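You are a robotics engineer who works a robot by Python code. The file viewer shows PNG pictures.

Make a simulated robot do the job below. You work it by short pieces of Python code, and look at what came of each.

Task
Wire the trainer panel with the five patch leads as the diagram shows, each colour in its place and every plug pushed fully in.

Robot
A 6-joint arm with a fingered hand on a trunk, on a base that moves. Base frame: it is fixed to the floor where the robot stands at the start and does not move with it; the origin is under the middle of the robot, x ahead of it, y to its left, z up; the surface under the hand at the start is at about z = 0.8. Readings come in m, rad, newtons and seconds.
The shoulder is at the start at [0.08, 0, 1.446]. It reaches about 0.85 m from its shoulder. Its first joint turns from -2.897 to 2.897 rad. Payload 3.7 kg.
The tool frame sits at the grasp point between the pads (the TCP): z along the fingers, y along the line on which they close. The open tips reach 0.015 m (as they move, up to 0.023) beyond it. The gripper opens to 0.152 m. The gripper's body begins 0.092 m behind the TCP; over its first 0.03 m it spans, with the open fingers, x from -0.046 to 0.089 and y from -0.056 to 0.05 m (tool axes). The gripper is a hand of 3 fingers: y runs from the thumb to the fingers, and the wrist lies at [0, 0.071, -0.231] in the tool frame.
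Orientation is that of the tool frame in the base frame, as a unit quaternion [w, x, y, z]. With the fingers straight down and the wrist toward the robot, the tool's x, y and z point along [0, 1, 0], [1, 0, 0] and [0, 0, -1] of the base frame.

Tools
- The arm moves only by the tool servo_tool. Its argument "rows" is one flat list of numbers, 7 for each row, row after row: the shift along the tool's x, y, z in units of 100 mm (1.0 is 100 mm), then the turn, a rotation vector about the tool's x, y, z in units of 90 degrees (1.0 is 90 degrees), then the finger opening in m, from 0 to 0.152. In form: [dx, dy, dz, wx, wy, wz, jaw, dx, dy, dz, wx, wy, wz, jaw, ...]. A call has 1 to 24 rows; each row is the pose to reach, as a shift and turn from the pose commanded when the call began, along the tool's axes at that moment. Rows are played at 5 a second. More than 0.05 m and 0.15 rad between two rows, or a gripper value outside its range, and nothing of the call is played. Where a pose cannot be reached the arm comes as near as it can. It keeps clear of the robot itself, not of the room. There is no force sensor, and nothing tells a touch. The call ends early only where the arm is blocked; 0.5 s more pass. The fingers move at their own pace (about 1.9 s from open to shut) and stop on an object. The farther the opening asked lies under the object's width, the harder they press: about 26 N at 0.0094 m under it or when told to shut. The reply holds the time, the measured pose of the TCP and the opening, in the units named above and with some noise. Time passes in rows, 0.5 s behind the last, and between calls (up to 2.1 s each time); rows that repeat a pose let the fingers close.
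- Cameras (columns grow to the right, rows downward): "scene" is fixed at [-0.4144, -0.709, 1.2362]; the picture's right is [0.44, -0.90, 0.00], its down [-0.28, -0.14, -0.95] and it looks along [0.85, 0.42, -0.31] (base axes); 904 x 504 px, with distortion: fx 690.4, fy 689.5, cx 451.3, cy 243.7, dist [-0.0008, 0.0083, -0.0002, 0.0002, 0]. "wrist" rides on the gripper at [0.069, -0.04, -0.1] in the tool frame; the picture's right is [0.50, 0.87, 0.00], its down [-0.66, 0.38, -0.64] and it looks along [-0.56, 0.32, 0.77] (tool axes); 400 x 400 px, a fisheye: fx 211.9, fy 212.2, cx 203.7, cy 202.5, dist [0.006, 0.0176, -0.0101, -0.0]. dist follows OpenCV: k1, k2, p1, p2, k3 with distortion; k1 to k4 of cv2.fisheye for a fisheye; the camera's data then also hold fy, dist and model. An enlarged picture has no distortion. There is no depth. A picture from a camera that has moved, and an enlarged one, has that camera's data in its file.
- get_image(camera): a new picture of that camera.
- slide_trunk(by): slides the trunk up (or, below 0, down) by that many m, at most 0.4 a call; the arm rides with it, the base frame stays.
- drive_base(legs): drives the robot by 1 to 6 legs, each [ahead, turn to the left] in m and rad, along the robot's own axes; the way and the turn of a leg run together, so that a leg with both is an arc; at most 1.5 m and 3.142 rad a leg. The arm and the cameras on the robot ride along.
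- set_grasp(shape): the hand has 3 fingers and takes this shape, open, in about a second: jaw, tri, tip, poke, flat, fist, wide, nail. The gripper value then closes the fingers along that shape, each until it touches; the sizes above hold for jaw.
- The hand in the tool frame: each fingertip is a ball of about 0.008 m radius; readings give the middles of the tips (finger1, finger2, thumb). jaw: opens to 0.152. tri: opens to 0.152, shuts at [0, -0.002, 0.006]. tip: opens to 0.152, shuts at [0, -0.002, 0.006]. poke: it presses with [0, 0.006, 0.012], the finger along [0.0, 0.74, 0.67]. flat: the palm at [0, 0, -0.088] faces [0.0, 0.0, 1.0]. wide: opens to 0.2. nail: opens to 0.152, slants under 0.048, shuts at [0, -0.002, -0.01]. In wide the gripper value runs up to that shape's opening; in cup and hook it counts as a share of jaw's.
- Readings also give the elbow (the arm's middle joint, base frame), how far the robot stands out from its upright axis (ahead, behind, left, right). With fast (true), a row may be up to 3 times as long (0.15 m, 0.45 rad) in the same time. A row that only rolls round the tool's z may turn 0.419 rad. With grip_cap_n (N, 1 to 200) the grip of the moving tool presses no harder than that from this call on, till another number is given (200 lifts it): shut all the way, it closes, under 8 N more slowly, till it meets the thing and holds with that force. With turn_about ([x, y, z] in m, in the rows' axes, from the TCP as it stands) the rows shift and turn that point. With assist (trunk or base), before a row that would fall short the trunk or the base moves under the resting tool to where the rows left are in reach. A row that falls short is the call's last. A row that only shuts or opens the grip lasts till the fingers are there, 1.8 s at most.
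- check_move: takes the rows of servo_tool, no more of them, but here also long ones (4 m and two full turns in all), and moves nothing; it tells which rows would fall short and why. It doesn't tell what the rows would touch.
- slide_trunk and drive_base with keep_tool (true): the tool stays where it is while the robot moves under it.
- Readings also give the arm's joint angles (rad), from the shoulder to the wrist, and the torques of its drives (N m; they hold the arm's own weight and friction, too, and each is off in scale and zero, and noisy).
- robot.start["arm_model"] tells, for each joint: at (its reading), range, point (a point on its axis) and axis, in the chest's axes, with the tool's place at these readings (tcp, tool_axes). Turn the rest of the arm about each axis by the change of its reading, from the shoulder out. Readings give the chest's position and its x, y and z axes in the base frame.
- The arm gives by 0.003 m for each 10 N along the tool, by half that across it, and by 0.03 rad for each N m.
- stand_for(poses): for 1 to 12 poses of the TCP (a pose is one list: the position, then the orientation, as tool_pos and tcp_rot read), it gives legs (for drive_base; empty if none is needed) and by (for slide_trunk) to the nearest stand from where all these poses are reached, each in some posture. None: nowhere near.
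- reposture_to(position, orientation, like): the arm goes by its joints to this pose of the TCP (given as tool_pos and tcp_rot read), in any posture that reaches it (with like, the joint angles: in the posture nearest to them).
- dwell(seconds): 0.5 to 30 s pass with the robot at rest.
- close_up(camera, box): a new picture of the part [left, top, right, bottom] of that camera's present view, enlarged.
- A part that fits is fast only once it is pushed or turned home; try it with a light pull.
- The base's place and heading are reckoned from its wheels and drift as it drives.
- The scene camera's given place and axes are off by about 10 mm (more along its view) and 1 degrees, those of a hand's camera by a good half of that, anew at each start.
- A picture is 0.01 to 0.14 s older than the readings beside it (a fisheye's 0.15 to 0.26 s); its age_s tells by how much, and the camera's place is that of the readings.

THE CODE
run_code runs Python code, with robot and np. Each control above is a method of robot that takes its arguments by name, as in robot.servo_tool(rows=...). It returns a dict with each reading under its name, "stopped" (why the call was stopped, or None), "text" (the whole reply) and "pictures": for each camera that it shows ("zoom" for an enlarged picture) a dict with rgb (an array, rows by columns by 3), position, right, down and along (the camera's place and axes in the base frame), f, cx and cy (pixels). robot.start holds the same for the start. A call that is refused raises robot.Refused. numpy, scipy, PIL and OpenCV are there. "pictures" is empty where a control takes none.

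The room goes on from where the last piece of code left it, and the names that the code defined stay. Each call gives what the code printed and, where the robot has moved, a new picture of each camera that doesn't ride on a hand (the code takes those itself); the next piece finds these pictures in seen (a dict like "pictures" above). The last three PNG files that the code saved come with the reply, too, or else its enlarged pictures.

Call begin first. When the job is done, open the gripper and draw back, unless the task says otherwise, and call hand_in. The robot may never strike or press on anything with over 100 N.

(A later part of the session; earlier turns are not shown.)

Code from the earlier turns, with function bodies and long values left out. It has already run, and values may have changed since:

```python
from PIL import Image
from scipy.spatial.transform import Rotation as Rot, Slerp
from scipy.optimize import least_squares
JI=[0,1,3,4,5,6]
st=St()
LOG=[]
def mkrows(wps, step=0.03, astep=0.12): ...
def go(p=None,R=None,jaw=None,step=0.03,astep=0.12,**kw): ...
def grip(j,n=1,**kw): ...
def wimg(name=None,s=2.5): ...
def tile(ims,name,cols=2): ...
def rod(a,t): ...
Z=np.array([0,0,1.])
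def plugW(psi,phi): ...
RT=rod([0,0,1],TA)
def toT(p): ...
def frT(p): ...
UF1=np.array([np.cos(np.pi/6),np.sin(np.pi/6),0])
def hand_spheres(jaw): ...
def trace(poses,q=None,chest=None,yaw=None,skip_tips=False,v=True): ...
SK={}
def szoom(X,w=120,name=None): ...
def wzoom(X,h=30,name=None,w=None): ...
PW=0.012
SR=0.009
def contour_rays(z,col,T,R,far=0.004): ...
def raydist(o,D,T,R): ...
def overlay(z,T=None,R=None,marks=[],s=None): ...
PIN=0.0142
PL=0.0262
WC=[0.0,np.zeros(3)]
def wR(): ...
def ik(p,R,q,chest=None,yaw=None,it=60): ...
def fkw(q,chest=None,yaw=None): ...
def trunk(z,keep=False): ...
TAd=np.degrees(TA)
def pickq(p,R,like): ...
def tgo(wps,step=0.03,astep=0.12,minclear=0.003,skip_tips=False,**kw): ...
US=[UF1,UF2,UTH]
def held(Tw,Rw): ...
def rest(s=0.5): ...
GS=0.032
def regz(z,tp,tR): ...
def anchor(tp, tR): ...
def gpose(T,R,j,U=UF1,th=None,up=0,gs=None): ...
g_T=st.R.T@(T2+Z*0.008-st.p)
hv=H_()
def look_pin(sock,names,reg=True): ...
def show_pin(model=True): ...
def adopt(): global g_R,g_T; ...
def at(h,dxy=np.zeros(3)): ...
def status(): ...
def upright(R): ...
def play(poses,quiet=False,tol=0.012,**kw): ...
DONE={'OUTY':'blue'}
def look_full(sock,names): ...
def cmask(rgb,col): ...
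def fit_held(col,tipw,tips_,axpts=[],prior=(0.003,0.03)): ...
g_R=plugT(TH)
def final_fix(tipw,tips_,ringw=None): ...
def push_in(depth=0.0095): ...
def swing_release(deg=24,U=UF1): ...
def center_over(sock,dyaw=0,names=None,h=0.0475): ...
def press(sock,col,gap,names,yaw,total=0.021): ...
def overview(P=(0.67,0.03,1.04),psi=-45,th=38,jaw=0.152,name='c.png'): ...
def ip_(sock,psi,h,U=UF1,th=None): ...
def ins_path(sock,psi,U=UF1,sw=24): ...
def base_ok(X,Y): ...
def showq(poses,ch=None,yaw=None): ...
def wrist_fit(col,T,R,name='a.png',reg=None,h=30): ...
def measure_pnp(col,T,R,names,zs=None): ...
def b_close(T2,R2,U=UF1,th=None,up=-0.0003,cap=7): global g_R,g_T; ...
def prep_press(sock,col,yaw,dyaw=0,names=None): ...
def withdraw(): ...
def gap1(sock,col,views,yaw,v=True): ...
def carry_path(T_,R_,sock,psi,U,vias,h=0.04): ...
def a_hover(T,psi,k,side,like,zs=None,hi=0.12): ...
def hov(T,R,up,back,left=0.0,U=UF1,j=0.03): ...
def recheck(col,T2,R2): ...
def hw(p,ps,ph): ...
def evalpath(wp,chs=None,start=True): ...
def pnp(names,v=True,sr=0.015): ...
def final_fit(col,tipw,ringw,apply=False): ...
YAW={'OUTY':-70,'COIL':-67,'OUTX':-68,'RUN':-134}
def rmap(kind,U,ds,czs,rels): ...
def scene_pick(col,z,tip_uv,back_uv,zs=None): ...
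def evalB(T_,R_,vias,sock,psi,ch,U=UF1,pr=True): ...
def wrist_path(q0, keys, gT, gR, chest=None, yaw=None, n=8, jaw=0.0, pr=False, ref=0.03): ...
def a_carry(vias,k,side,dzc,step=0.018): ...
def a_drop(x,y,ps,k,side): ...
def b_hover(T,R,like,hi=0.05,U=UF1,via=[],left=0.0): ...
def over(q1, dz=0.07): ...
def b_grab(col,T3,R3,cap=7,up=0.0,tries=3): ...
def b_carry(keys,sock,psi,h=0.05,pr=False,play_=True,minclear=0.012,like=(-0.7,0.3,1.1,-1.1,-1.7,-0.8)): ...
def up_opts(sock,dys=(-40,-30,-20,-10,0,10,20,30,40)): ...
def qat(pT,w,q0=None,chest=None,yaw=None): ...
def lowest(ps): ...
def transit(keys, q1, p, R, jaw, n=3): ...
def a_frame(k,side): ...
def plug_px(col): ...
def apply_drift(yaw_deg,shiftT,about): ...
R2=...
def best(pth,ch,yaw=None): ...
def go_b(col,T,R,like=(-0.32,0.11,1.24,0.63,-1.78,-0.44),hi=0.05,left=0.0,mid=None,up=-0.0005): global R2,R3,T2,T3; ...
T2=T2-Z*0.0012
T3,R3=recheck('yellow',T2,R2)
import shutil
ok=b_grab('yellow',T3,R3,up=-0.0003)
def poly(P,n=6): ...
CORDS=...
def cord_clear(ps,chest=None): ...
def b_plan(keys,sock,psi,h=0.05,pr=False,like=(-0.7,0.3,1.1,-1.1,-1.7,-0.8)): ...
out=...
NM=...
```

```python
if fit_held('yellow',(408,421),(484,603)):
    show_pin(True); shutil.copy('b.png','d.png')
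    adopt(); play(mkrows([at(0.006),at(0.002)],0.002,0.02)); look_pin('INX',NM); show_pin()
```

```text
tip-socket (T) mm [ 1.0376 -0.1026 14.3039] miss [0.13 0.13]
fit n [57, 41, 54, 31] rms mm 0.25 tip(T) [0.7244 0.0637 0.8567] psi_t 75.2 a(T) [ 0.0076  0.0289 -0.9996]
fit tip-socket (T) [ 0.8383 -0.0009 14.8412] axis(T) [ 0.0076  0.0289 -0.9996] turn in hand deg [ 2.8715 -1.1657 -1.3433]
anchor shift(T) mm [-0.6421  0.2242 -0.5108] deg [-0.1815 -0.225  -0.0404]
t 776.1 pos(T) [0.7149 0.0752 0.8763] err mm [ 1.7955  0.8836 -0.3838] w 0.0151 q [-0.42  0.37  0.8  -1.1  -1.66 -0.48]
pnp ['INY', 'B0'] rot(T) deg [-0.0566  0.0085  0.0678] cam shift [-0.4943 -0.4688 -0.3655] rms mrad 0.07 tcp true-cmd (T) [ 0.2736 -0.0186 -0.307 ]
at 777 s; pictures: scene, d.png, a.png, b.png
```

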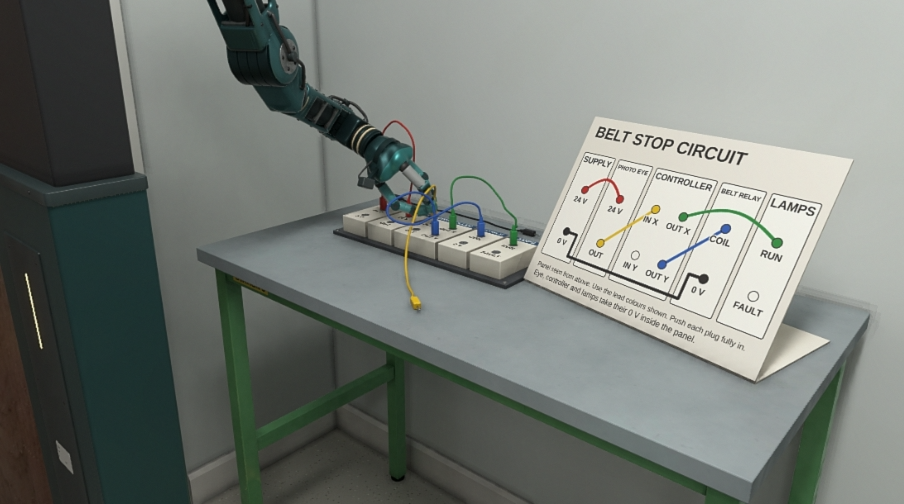

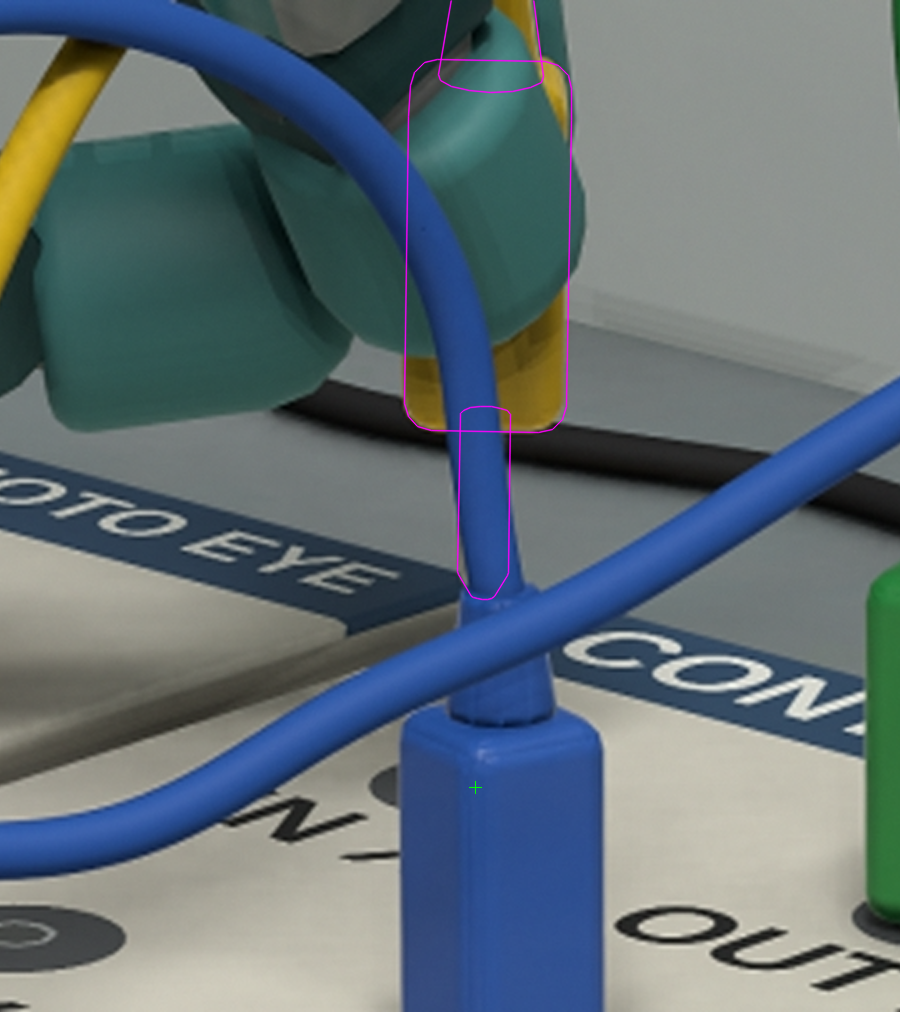

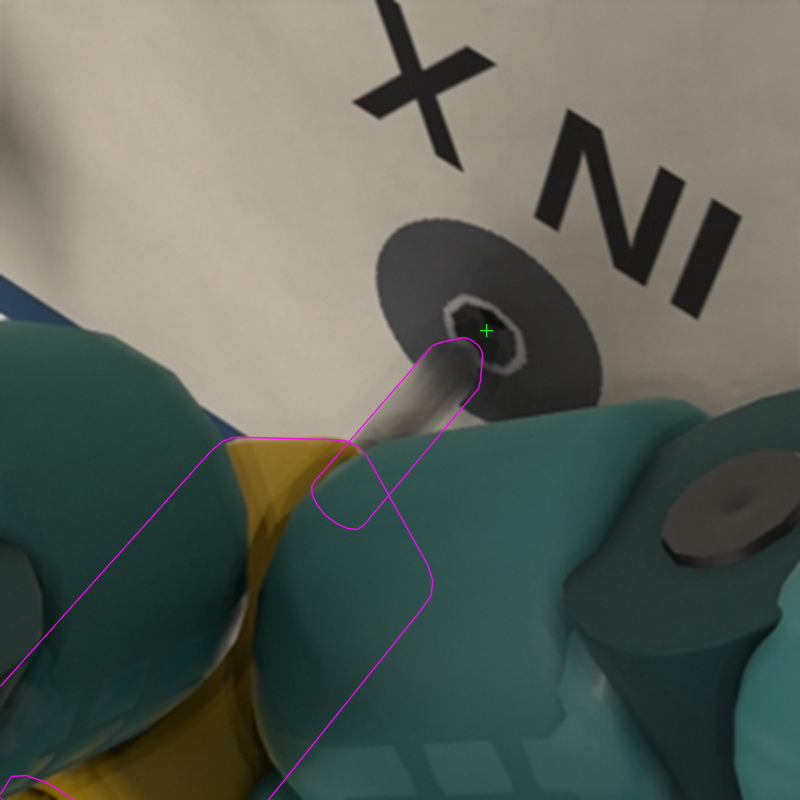

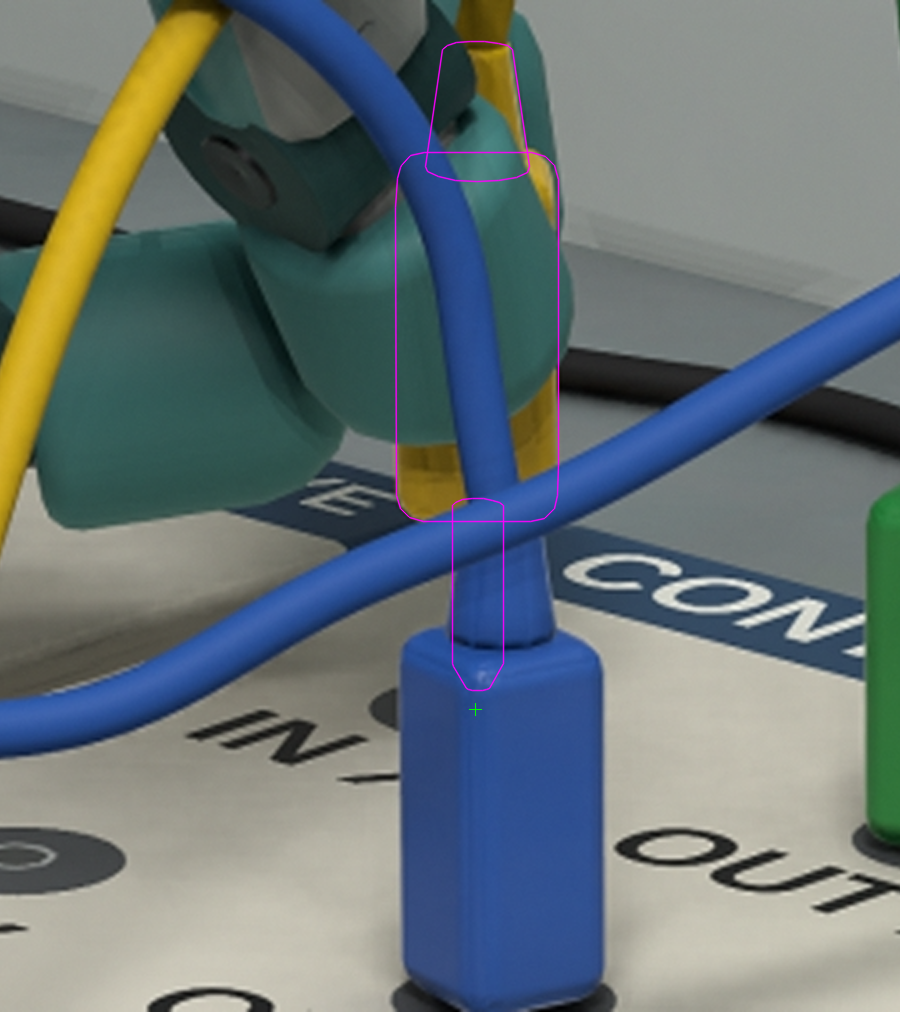

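```python
final_fix((470,349),(478,689),(485,334)); push_in(); res=up_opts('INX',(-15,0,15,30,45))
```

```text
tip-socket (T) mm [ 0.2419 -0.1618  1.581 ] miss [0.05 0.05] cmd error [ 0.2419 -0.1618 -0.419 ]
   meas-cmd [0.8005 0.1765 1.3162] tips [  4.8   3.2   0.  -12.7   6.9   4.9   0.1 -14.2   5.7] tq [0.18, 8.98, 0.62, 2.95, -0.51, -0.22, -0.15]
-15 (0.034, 'panel', 2) [(0.12, array([-0.08,  0.7 ,  0.47, -0.56, -1.6 , -0.87]))]
0 (0.034, 'panel', 2) [(0.34, array([-0.1 ,  0.58,  0.71, -0.65, -1.57, -1.13]))]
15 (0.034, 'panel', 2) [(0.37, array([-0.11,  0.48,  0.88, -0.7 , -1.47, -1.37]))]
30 (0.034, 'panel', 2) [(0.37, array([-0.1 ,  0.41,  1.01, -0.71, -1.34, -1.61]))]
45 (0.034, 'panel', 2) [(0.37, array([-0.09,  0.34,  1.12, -0.67, -1.2 , -1.85]))]
at 780 s; pictures: scene, a.png
```

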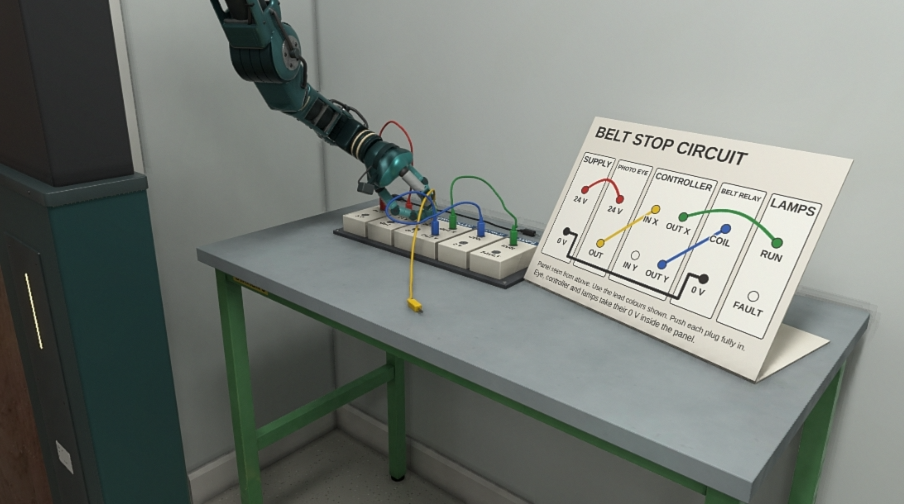

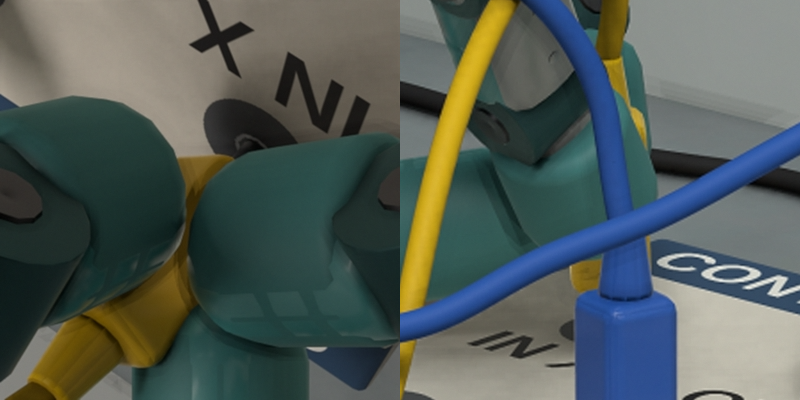

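```python
def trunk_keep(z):
    p_,R_=st.p.copy(),st.R.copy(); m0=st.mp.copy(); trunk(z,keep=True); st.p=p_+(st.mp-m0); st.R=R_
if swing_release(24):
    trunk_keep(1.45); showq([(SK['INX']+Z*0.05,rod(Z,np.radians(dy))@upright(st.R),0.03) for dy in (-20,-12)])
    gap,nm=prep_press('INX','yellow',135,dyaw=-17); szoom(frT([0.68,0.05,0.91]),200,'c.png')
```

```text
trace: err 0.0000 marg 0.37 dq 0.06 clear (0.0057, 'panel', 0) qend [-0.24  0.42  0.93 -0.83 -1.64 -0.94]
t 782.4 pos(T) [0.7145 0.0735 0.8702] err mm [ 0.3641  0.3001 -0.8167] w 0.0151 q [-0.24  0.42  0.93 -0.83 -1.64 -0.94]
base(T) [0.2118 0.0955 0.    ] yaw_t -0.7 chest z 1.4501 tcp(T) [0.7146 0.0732 0.8706] stopped None
   [0.724 0.064 0.892] [array([-0.07,  0.6 ,  0.86, -0.56, -1.88, -0.96])]
   [0.724 0.064 0.892] [array([-0.09,  0.56,  0.93, -0.61, -1.84, -1.09])]
trace: err 0.0000 marg 0.15 dq 0.03 clear (0.0103, 'panel', 0) qend [-0.08  0.59  0.87 -0.58 -1.86 -1.  ]
t 788.7 pos(T) [0.7236 0.0644 0.8882] err mm [ 0.1357  0.632  -1.1954] w 0.0314 q [-0.08  0.6   0.84 -0.57 -1.85 -0.99]
pnp ['S0', 'POUT', 'INY'] rot(T) deg [-0.0596  0.0001  0.0848] cam shift [-0.2539  0.0107 -0.0107] rms mrad 0.05 tcp true-cmd (T) [ 0.4782  0.3125 -0.4072]
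anchor shift(T) mm [ 0.4782  0.3125 -0.4072] deg [-0.0355  0.0886 -0.0181]
   gap mm 5.45 off [1.0116 0.1891] axis [ 0.0097  0.0768 -0.997 ]
at 789 s; pictures: scene, a.png, b.png, c.png
```

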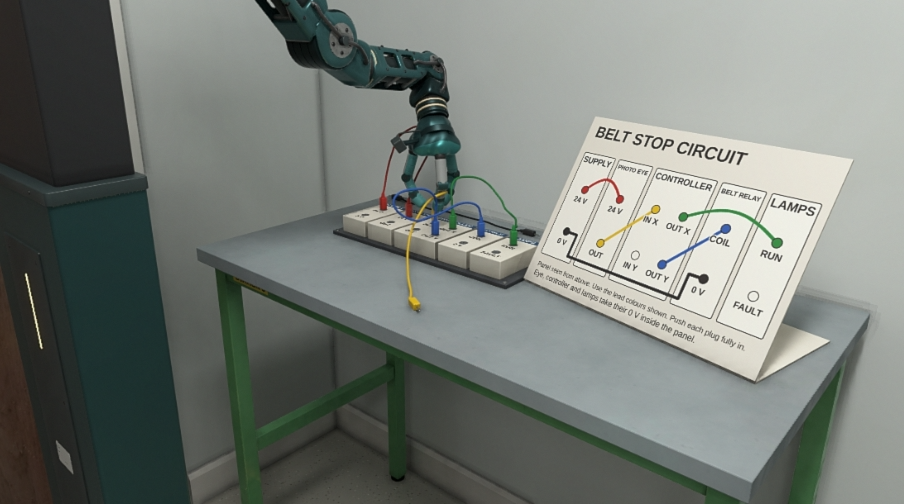

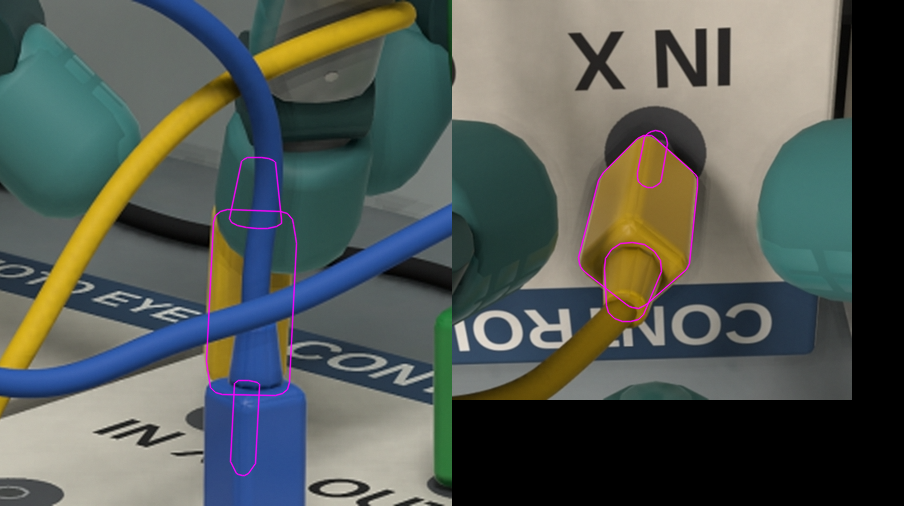

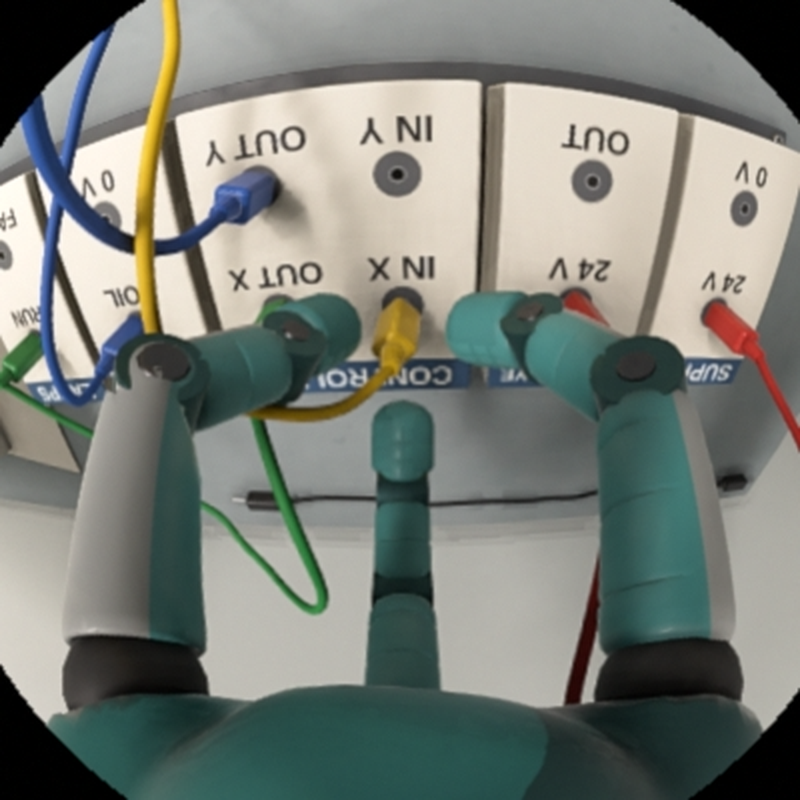

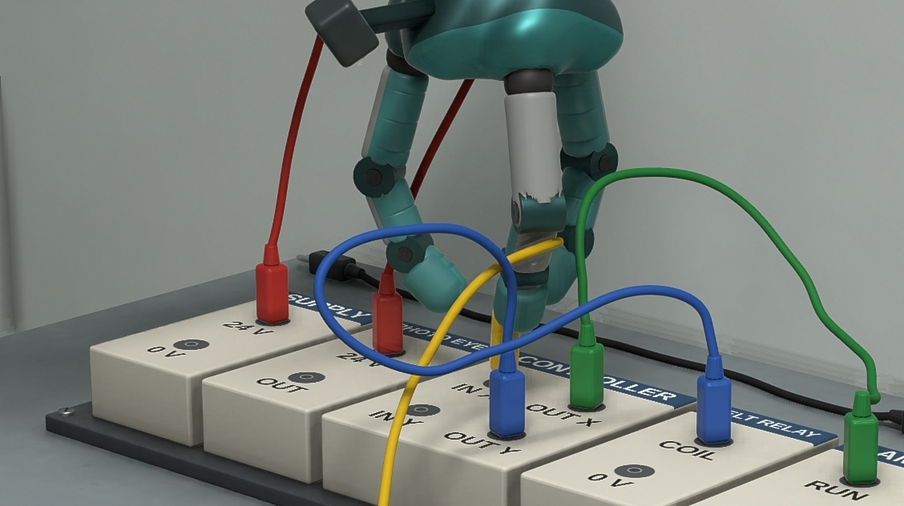

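```python
T,R=press('INX','yellow',0.0064,nm,135); YAW['INX']=135
```

```text
tips [ 6.5  4.1  5.7 -8.9  5.4  7.2  0.3 -7.3  5.6]
  cmd 11.4 moved 3.5 dtq [ 1.  -6.  -3.   0.8  0.6  0.1] side [2.5609 1.3809]
  cmd 16.4 moved 4.0 dtq [ 1.4 -8.1 -4.2  1.6  1.3  0.2] side [2.2177 1.4916]
  cmd 21.4 moved 4.2 dtq [  1.2 -10.3  -5.1   2.    2.    0.3] side [3.6193 1.6806]
pnp ['S0', 'POUT', 'INY', 'B0'] rot(T) deg [-0.1021  0.0127  0.0858] cam shift [-0.6693 -0.3158 -0.2124] rms mrad 0.04 tcp true-cmd (T) [-0.6766  0.3531 -0.5397]
   gap mm 15.37 off [-1.0902 -0.2382] axis [ 0.2163  0.0077 -0.9763]
at 800 s; pictures: scene, a.png
```

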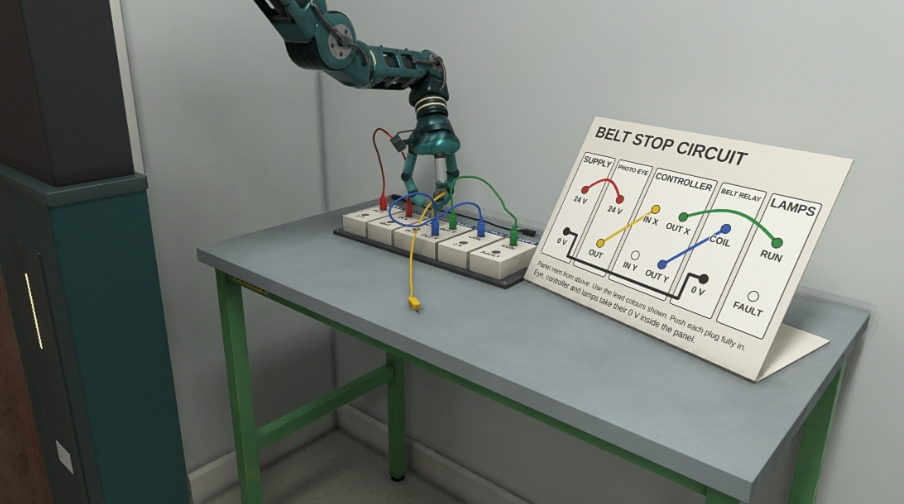

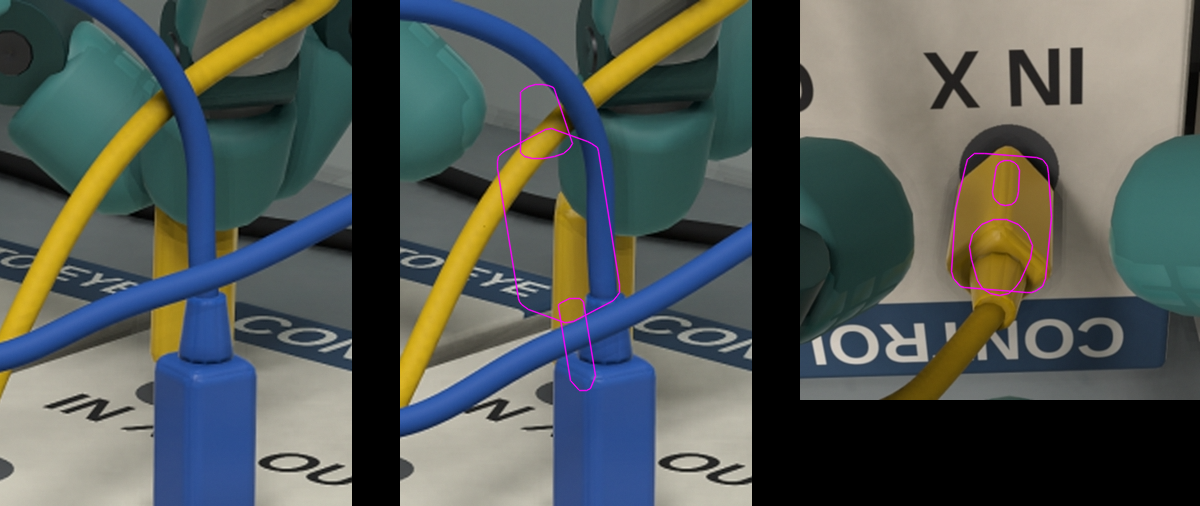

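```python
def gap2(sock,col,views,yaw,g0=0.006,tilt=True,v=True):
    # plug pivoting at the socket's mouth: gap, yaw, two tilts
    CR=[contour_rays(z,col,None,None) for z in views]; x=np.array([g0,0.0,0,0])
    def pose(x):
        R=Rot.from_rotvec(frT([x[2],x[3],0])).as_matrix()@plugW(yaw+TAd+np.degrees(x[1]),90); return SK[sock]-Z*0.003+R[:,0]*(PIN-x[0]-0.003),R
    for far,fs in ((0.002,0.0004),(0.001,0.0002),(0.0005,0.00015)):
        T,R=pose(x); use=[]
        for z,cr in zip(views,CR):
            if cr is None: continue
            c,o,D=cr; s,px=raydist(o,D,T,R); k=(np.abs(s)<far)&(px>-(PIN+PL+SR*0.8)); use.append((o,D[k],0.5*np.linalg.norm(T-o)/z['f']))
        f=lambda x:np.concatenate([raydist(o,D,*pose(x))[0]+e for o,D,e in use if len(D)]+[x[2:]*(0.003 if tilt else 0.3),[x[1]*0.0005]])
        r=least_squares(f,x,loss='soft_l1',f_scale=fs,x_scale=[0.001,0.05,0.02,0.02]); x=r.x
    T,R=pose(x)
    if v: print(sock,col,'gap %.2f yaw %.0f'%(x[0]*1000,yaw+np.degrees(x[1])),'top leans (T) deg',np.round(np.degrees(-toT(R[:,0])[:2]),1),'n',[len(u[1]) for u in use],'rms %.2f'%(1000*np.sqrt(np.mean(r.fun**2))))
    return T,R,x[0]
r_=pnp(nm); anchor(*r_)
zw=regz(wzoom(SK['INX']+Z*0.018,40),st.p,st.R); zs=szoom(SK['INX']+Z*0.025,70); T,R,g=gap2('INX','yellow',[zw],135)
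Image.fromarray(overlay(zw,T,R)).save('a.png'); Image.fromarray(overlay(zs,T,R,s=2)[:,454:1354]).save('b.png'); print(toT(st.p-SK['INX'])*1000)
```

```text
pnp ['S0', 'POUT', 'INY', 'B0'] rot(T) deg [-0.1021  0.0127  0.086 ] cam shift [-0.6692 -0.316  -0.2118] rms mrad 0.04 tcp true-cmd (T) [-0.6765  0.3531 -0.539 ]
anchor shift(T) mm [-0.6765  0.3531 -0.539 ] deg [-0.0542  0.1418 -0.0122]
INX yellow gap 5.37 yaw 132 top leans (T) deg [-1.4 -2. ] n [113] rms 0.19
[-0.6765  0.3531 49.161 ]
at 800 s; pictures: a.png, b.png
```

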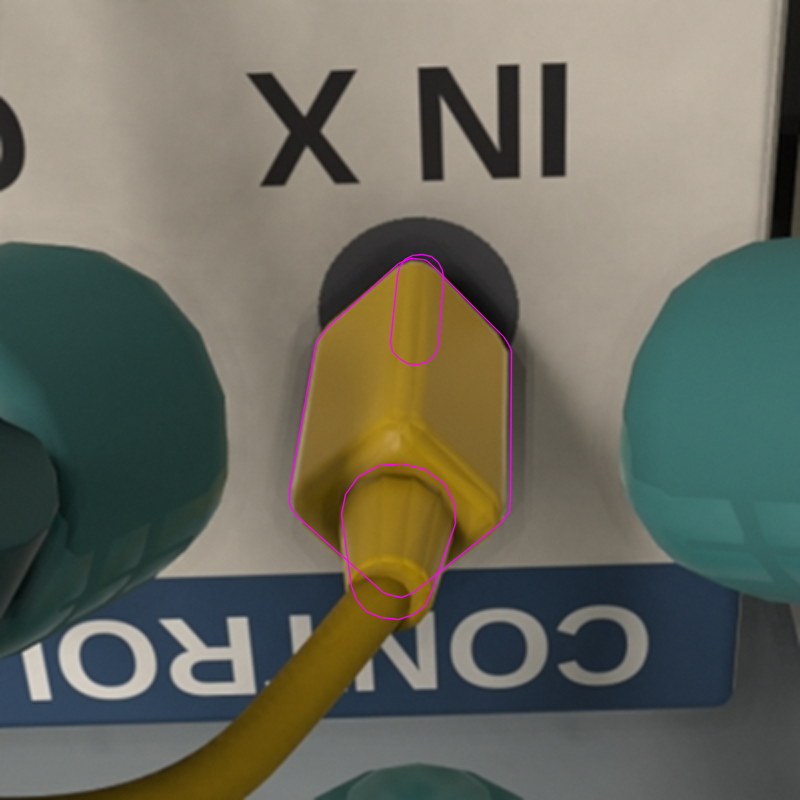

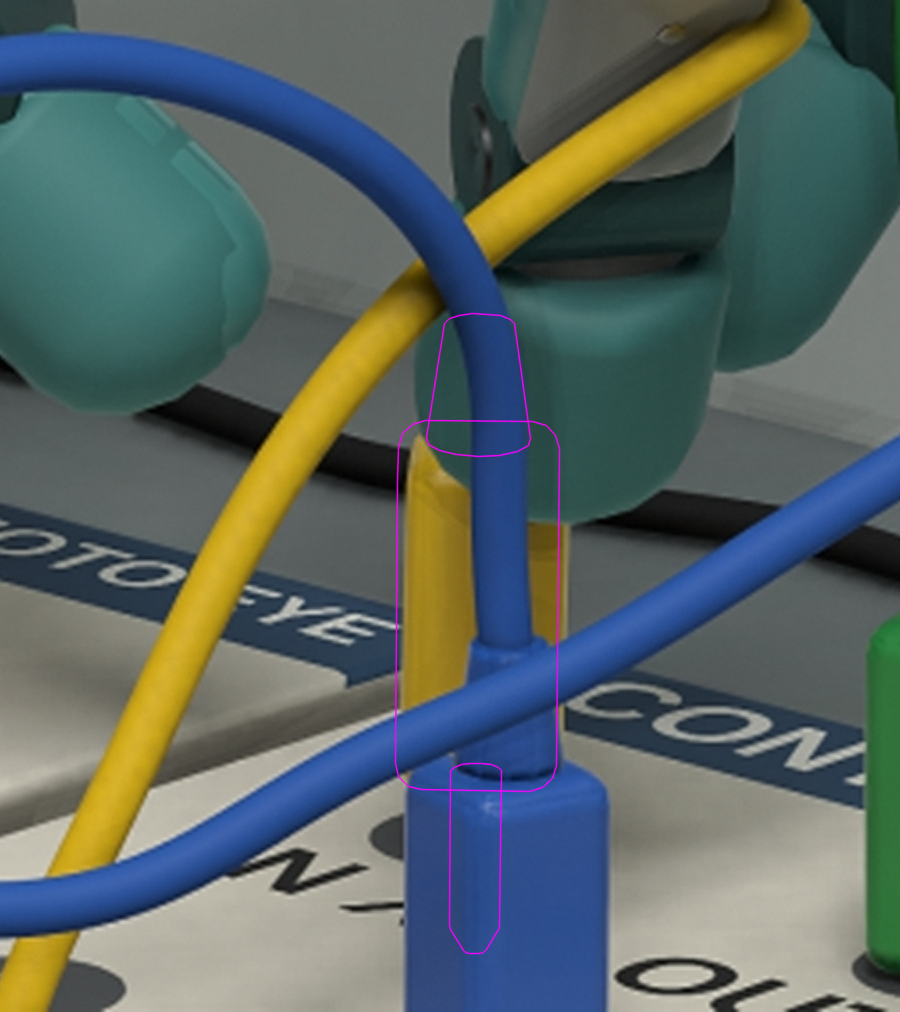

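```python
def jac(q):
    J=np.zeros((6,6)); p,R,P=fkw(q)
    for i in range(6):
        d=np.zeros(6); d[i]=1e-5; p2,R2_,_=fkw(q+d); J[:3,i]=(p2-p)/1e-5; J[3:,i]=Rot.from_matrix(R2_@R.T).as_rotvec()/1e-5
    return J
L=[r for r in LOG if 790<r['time_s']<799]
for r in L: print(r['time_s'],np.round(toT(wR()@np.array(r['tool_pos'])+WC[1]-SK['INX'])*1000,1),np.array(r['joint angles'])[JI],np.array(r['joint torques'])[JI],r['width'])
J=jac(st.q[JI]); 
for d in ([1,-6,-3,0.8,0.6,0.1],[1.4,-8.1,-4.2,1.6,1.3,0.2],[1.2,-10.3,-5.1,2,2,0.3]):
    F=np.linalg.lstsq(J[:3].T,-np.array(d),rcond=None); print('force on hand (T)',toT(F[0]),'res',J[:3].T@F[0]+d)
print(np.round(RT.T@J[:3],3))
```

```text
790.5 [-0.   0.2 49.2] [-0.077  0.595  0.85  -0.574 -1.854 -0.995] [-0.13 12.91  3.83 -0.56 -0.08 -0.14] 0.016
791.8 [ 0.8  0.5 48.5] [-0.077  0.595  0.855 -0.572 -1.854 -0.995] [ 0.63 10.82  3.05 -0.54 -0.54 -0.18] 0.0
792.4 [ 1.   0.7 48.4] [-0.077  0.593  0.857 -0.572 -1.852 -0.995] [ 0.03 10.07  2.87 -0.78 -0.6  -0.18] 0.0
794.0 [ 2.6  1.4 44.9] [-0.077  0.606  0.819 -0.567 -1.826 -0.977] [ 0.99  4.05 -0.13  0.07  0.01 -0.1 ] 0.0
795.1 [ 2.2  1.5 44.4] [-0.077  0.614  0.794 -0.565 -1.812 -0.967] [ 1.41  2.01 -1.28  0.78  0.72  0.04] 0.0001
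796.1 [ 3.6  1.7 44.2] [-0.077  0.623  0.775 -0.564 -1.801 -0.96 ] [ 1.26 -0.23 -2.2   1.27  1.44  0.1 ] 0.0004
797.3 [ 1.8  1.1 43.3] [-0.079  0.6    0.833 -0.569 -1.834 -0.983] [ 0.76  9.56  1.9  -0.47 -0.44 -0.24] 0.0002
798.6 [ 0.2  0.4 42.4] [-0.077  0.607  0.803 -0.569 -1.824 -0.976] [ 0.58 13.02  3.15 -0.87 -0.22 -0.14] 0.033
force on hand (T) [-0.416  1.799 14.369] res [ 0.2272  0.0601 -0.0203  0.413  -0.0435 -0.0276]
force on hand (T) [-2.3579  2.1962 21.9888] res [ 0.5092  0.1919 -0.1598  0.9162 -0.0748 -0.1046]
force on hand (T) [-4.1672  1.8995 29.2802] res [ 0.4901  0.1298 -0.0439  0.8735 -0.0683 -0.1363]
[[-0.028  0.559  0.296 -0.022  0.224  0.08 ]
 [-0.436  0.037  0.02   0.233  0.007 -0.05 ]
 [ 0.     0.433  0.213 -0.057 -0.039 -0.   ]]
at 800 s; pictures: none, as the robot has not moved
```

```python
go(st.p+Z*0.012,step=0.004,quiet=True); trunk(1.475); showq([(st.p+Z*0.02,rod(Z,np.radians(dy))@st.R,0.03) for dy in (0,15,30)])
if tgo([(st.p+Z*0.02,rod(Z,np.radians(15))@st.R,0.04)],step=0.005,astep=0.05):
    rest(); r_=pnp(nm); anchor(*r_)
    zw=regz(wzoom(SK['INX']+Z*0.018,30),st.p,st.R); zs=szoom(SK['INX']+Z*0.025,70); T,R,g=gap2('INX','yellow',[zw,zs],133,0.0055)
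    tile([overlay(zs,T,R)[:,226:678],overlay(zw,T,R,s=1)],'a.png',cols=2); wimg('b.png',2); szoom(frT([0.66,0.03,0.89]),220,'c.png')
```

```text
base(T) [0.2118 0.0955 0.    ] yaw_t -0.7 chest z 1.4735 tcp(T) [0.7228 0.0658 0.9285] stopped None
   [0.723 0.066 0.948] [array([-0.08,  0.56,  1.05, -0.61, -1.99, -1.09])]
   [0.723 0.066 0.948] [array([-0.1 ,  0.5 ,  1.15, -0.68, -1.89, -1.33])]
   [0.723 0.066 0.948] [array([-0.11,  0.44,  1.26, -0.71, -1.76, -1.56])]
trace: err 0.0000 marg 0.09 dq 0.05 clear (0.0748, 'panel', 6) qend [-0.1   0.5   1.15 -0.68 -1.89 -1.33]
t 803.7 pos(T) [0.7232 0.0641 0.9477] err mm [-0.0879 -1.7007 -0.8   ] w 0.039 q [-0.1   0.51  1.15 -0.68 -1.88 -1.33]
pnp ['S0', 'POUT', 'INY', 'FAULT'] rot(T) deg [-0.1439  0.0091  0.0786] cam shift [-0.4042  0.1744  0.2002] rms mrad 0.06 tcp true-cmd (T) [ 0.2772 -0.9757 -0.2841]
anchor shift(T) mm [ 0.2772 -0.9757 -0.2841] deg [-0.0389  0.0265  0.0849]
INX yellow gap 4.41 yaw 133 top leans (T) deg [ 0.3 -1.4] n [67, 38] rms 0.20
at 804 s; pictures: scene, a.png, b.png, c.png
```

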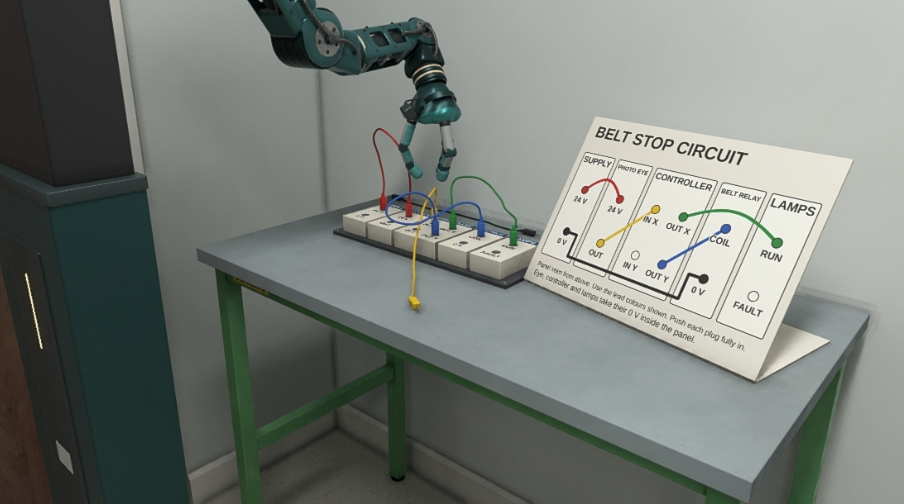

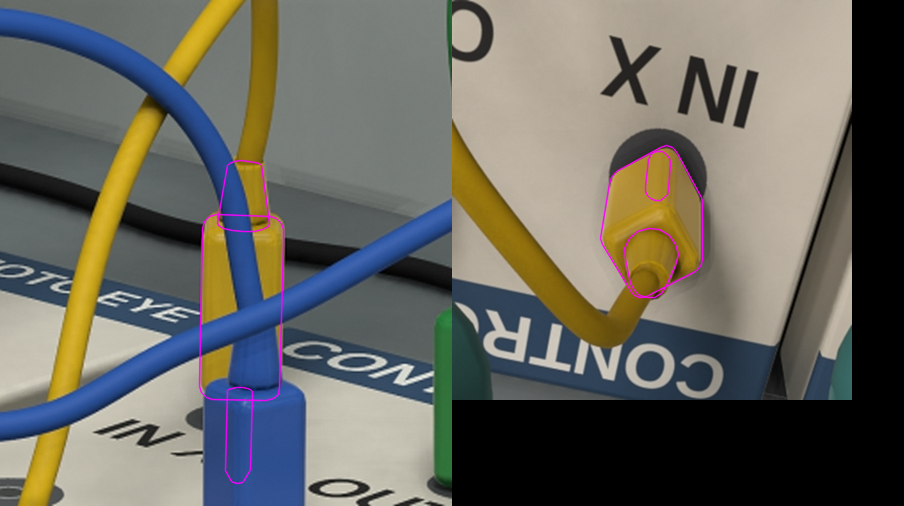

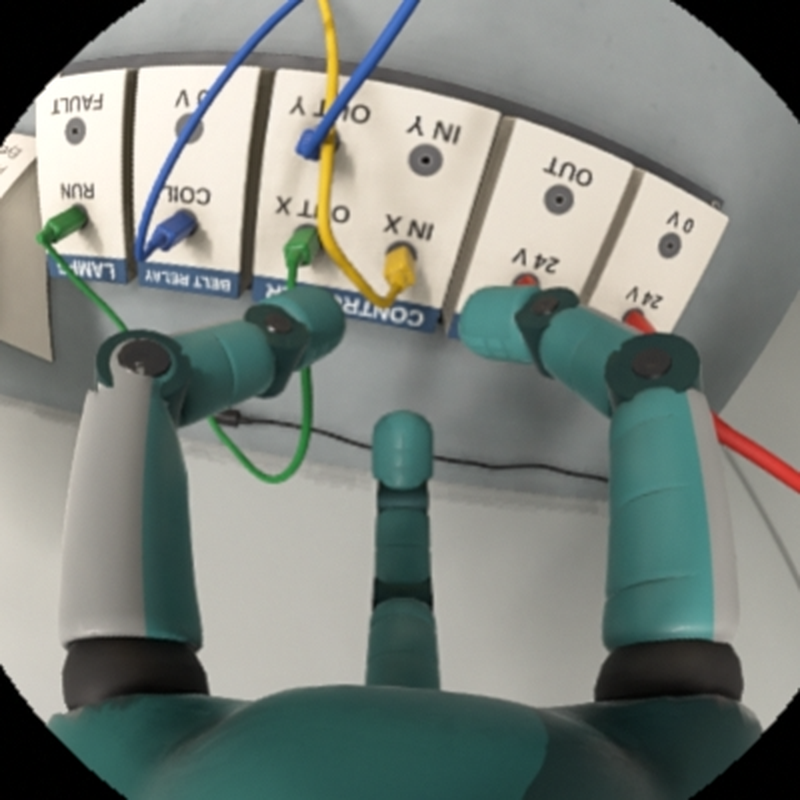

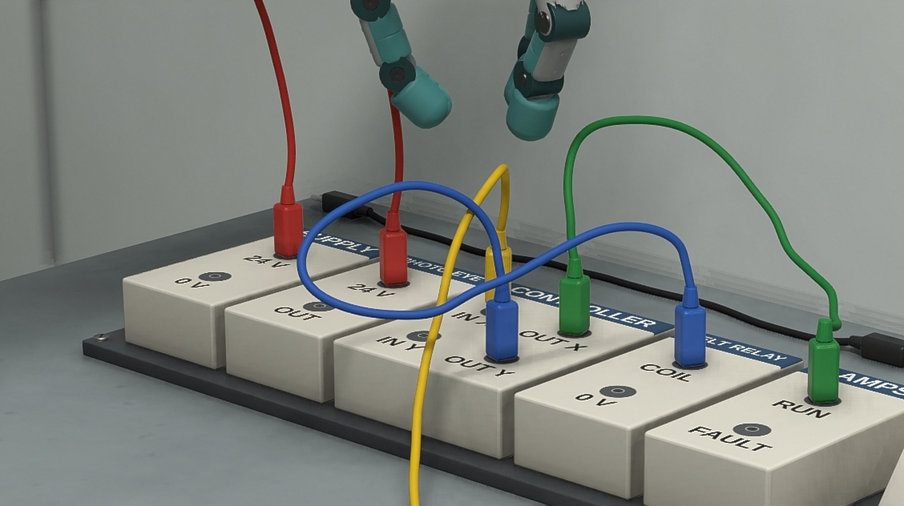

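```python
def force(tq0):
    J=jac(st.q[JI]); return toT(np.linalg.lstsq(J[:3].T,-(np.array(st.r['joint torques'])[JI]-tq0),rcond=None)[0])
def press2(sock,col,gap,names,yaw,Fmax=30,dzs=None):
    p0=SK[sock]+Z*(0.0413+gap); Ru=st.R.copy()
    go(p0+Z*0.001,Ru,0.016,step=0.003,quiet=True); rest(); tq0=np.array(st.r['joint torques'])[JI]; r_=pnp(names)
    if r_ is not None and np.linalg.norm(r_[0]-st.p)<0.005: anchor(*r_)
    ref=st.mp+(p0-st.p); go(p0,Ru,0.016,quiet=True)     # the reading that goes with the true p0
    grip(0.0,2,grip_cap_n=200,quiet=True); print('tips',st.tips.ravel()*1000); lat=np.zeros(3); dz=0.003; last=-9
    while dz<0.05:
        go(p0-Z*dz+lat,step=0.0015,quiet=True,tol=0.06); e=st.mp-ref; F=force(tq0); down=-e[2]
        print('  cmd %.1f down %.1f side'%(dz*1000,down*1000),np.round(toT(e)[:2]*1000,1),'F',np.round(F,1))
        lat-=0.7*np.r_[e[:2],0]; lat=np.clip(lat,-0.008,0.008)
        if F[2]>Fmax or (F[2]>20 and down>gap+0.0003): break
        dz+=0.004
    im=szoom(SK[sock]+Z*0.02,70)['rgb'][:,276:628]
    go(p0-Z*(gap-0.0005),step=0.004,tol=0.06,quiet=True); grip(0.03,1,quiet=True); go(p0+Z*0.002,step=0.003,quiet=True); rest()
    r_=pnp(names); tp,tR=r_ if r_ is not None else (st.p,st.R)
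    zw=regz(wzoom(SK[sock]+Z*0.015,40),tp,tR); zs2=szoom(SK[sock]+Z*0.02,70); T,R,g=gap2(sock,col,[zw,zs2],yaw,max(0.0007,gap+0.0015-down))
    tile([im,overlay(zs2,T,R)[:,276:628],overlay(zw,T,R,s=1)],'a.png',cols=3); return g
Ru=rod(Z,np.radians(8))@upright(st.R)
if tgo([(SK['INX']+Z*0.09,Ru,0.03),(SK['INX']+Z*0.05,Ru,0.026)],step=0.006,astep=0.05):
    rest(); wimg('b.png',2); showq([(SK['INX']+Z*0.01,Ru,0)])
```

```text
trace: err 0.0002 marg 0.16 dq 0.04 clear (0.035, 'panel', 0) qend [-0.1   0.5   0.95 -0.67 -1.63 -1.3 ]
t 806.6 pos(T) [0.7251 0.0637 0.8911] err mm [ 1.4428 -0.3587 -0.7954] w 0.0253 q [-0.1   0.51  0.93 -0.67 -1.62 -1.3 ]
   [0.724 0.064 0.852] [array([-0.1 ,  0.58,  0.64, -0.68, -1.45, -1.16])]
at 807 s; pictures: scene, b.png
```

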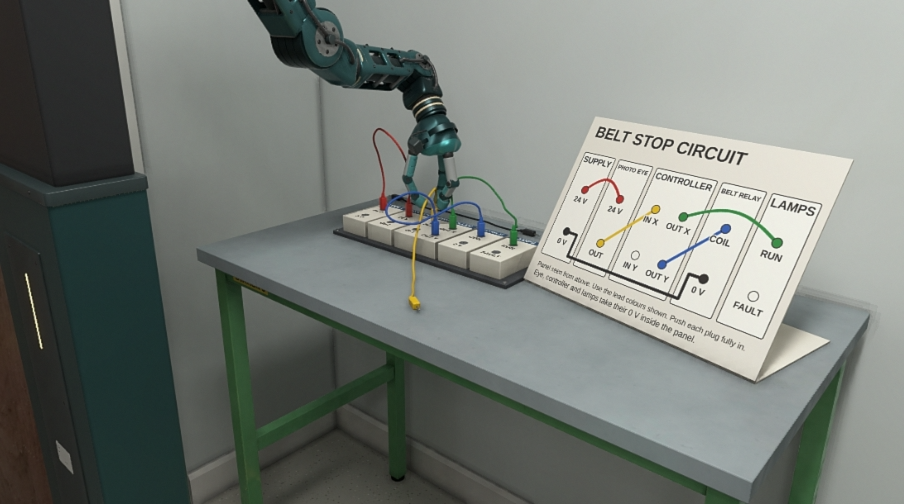

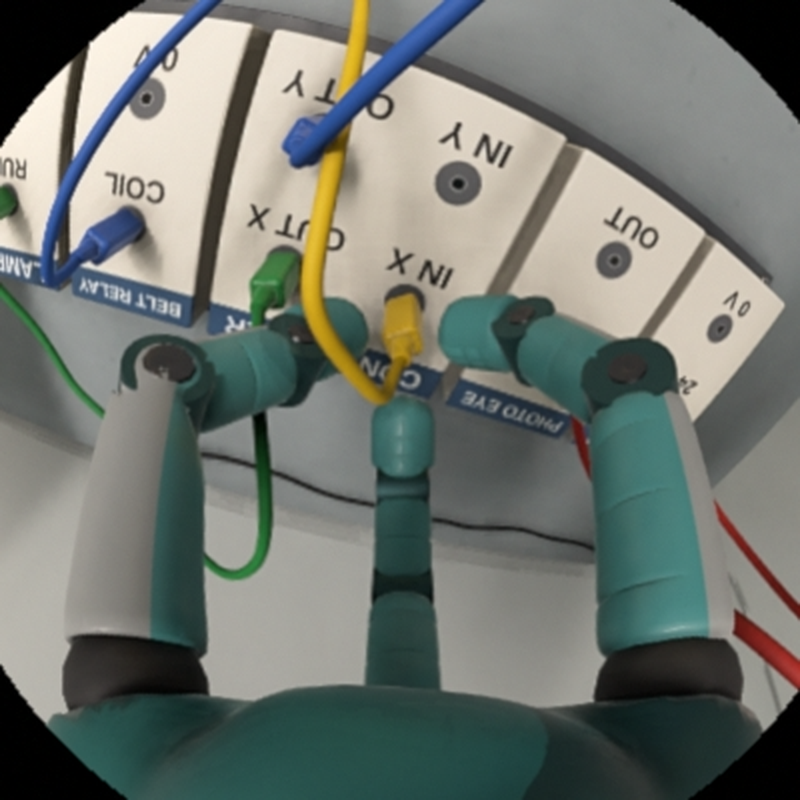

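```python
import inspect
g=press2('INX','yellow',0.0045,nm,133,Fmax=30)
print(g)
```

```text
pnp ['S0', 'POUT', 'INY'] rot(T) deg [-0.0804  0.0005  0.1447] cam shift [-0.4828 -0.0377 -0.3545] rms mrad 0.07 tcp true-cmd (T) [ 0.3832 -0.2445 -0.2375]
anchor shift(T) mm [ 0.3832 -0.2445 -0.2375] deg [0.0029 0.0626 0.0548]
tips [ 7.6  5.   6.2 -7.6  4.9  7.1  0.  -6.4  7.2]
  cmd 3.0 down 1.0 side [-0.2  0. ] F [0.3 0.2 6. ]
  cmd 7.0 down 2.9 side [-0.7  0.3] F [-0.1 -1.5  7.7]
  cmd 11.0 down 3.7 side [0.2 0.1] F [-2.7  0.8 12.6]
  cmd 15.0 down 3.9 side [0.5 0. ] F [-3.9 -0.7 19. ]
  cmd 19.0 down 4.0 side [0.5 0. ] F [-4.9 -0.8 24.2]
  cmd 23.0 down 4.1 side [ 0.5 -0.1] F [-5.9  0.2 33.4]
pnp ['S0', 'POUT', 'INY'] rot(T) deg [-0.1053  0.0002  0.098 ] cam shift [-0.5078 -0.3594  0.0627] rms mrad 0.09 tcp true-cmd (T) [-0.7096 -0.5379 -0.0122]
INX yellow gap 0.32 yaw 133 top leans (T) deg [-0.7  0.3] n [81, 45] rms 0.20
0.0003150335557536336
at 819 s; pictures: scene, a.png
```

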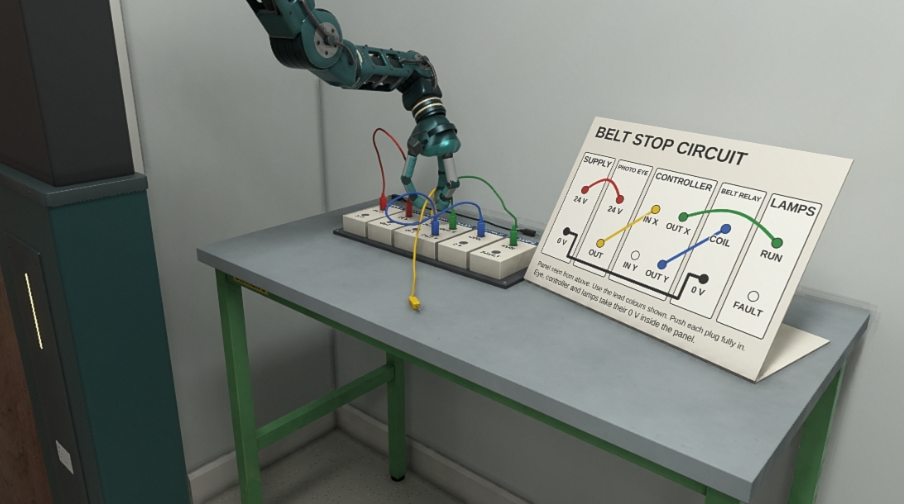

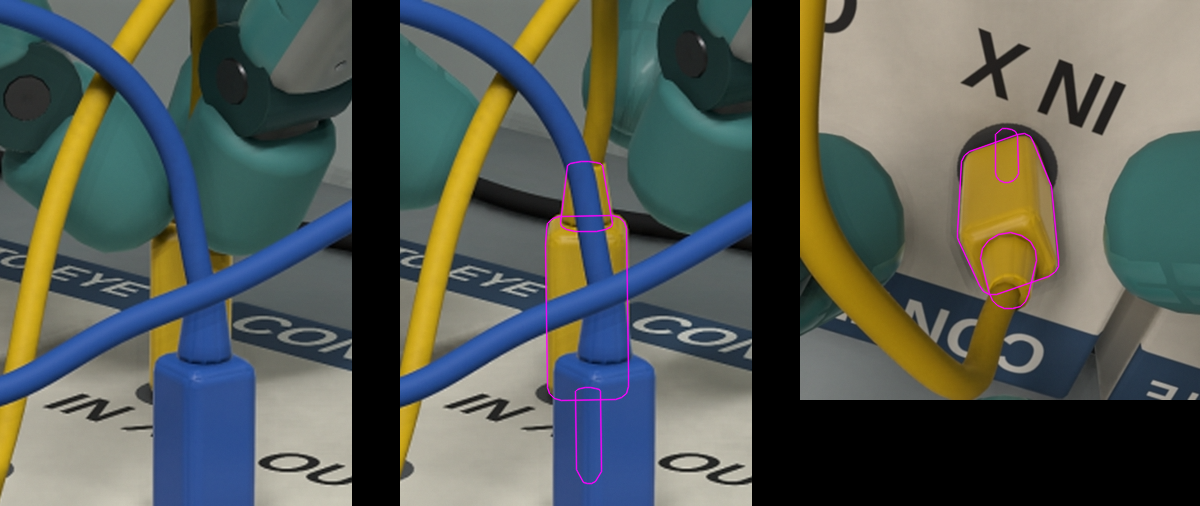

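```python
DONE['INX']='yellow'; YAW['INX']=133
wimg('a.png',2)
```

```text
at 819 s; pictures: a.png
```

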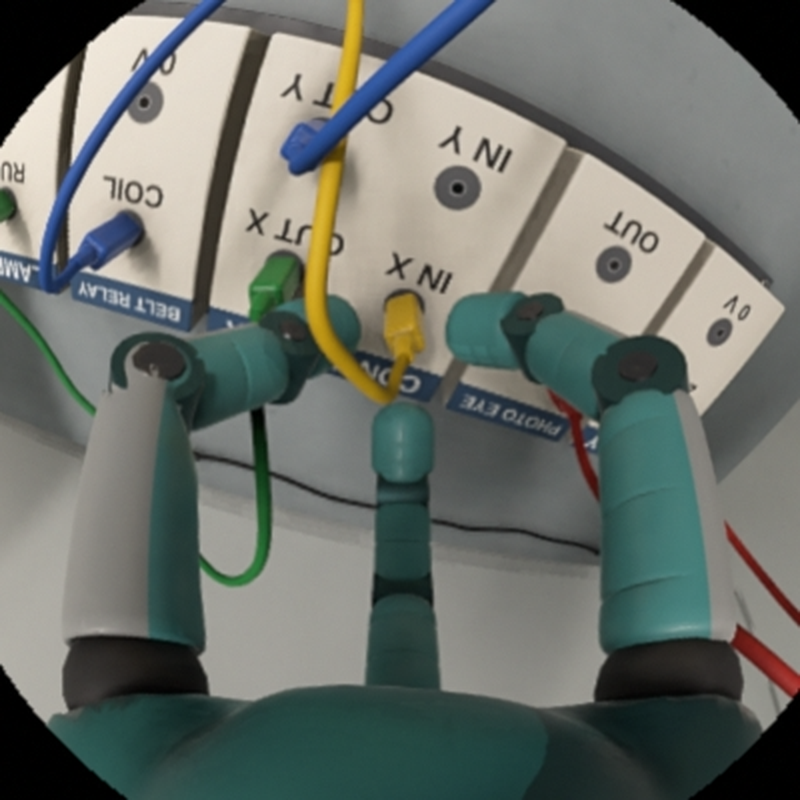

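```python
print(CORDS.keys(), US, UF1, GS, PIN, PL, SR, PW)
print(toT(st.p), st.jaw, st.q[JI], st.chest)
trace(mkrows([(st.p+Z*0.12,st.R,0.04)],0.02,0.1))
```

```text
dict_keys(['red', 'blue', 'green']) [array([0.866, 0.5  , 0.   ]), array([-0.866,  0.5  ,  0.   ]), array([ 0., -1.,  0.])] [0.866 0.5   0.   ] 0.032 0.0142 0.0262 0.009 0.012
[0.7236 0.0637 0.8897] 0.03 [-0.101  0.499  0.937 -0.672 -1.623 -1.295] [0.2246 0.035  1.4738]
trace: err 0.0000 marg 0.03 dq 0.09 clear (0.0499, 'panel', 0) qend [-0.1   0.49  1.42 -0.75 -1.98 -1.61]
at 819 s; pictures: none, as the robot has not moved
```

```python
ok=tgo([(st.p+Z*0.03,st.R,0.036),(st.p+Z*0.10,st.R,0.036)],step=0.012)
rest(); wimg('a.png',2); z=szoom(frT([0.58,0.0,0.86]),330,'b.png')
```

```text
trace: err 0.0000 marg 0.08 dq 0.05 clear (0.0428, 'panel', 0) qend [-0.1   0.48  1.36 -0.73 -1.93 -1.55]
t 821.3 pos(T) [0.7231 0.065  0.9896] err mm [-0.17    1.4298 -0.0954] w 0.0374 q [-0.1   0.48  1.36 -0.73 -1.93 -1.56]
at 822 s; pictures: scene, a.png, b.png
```

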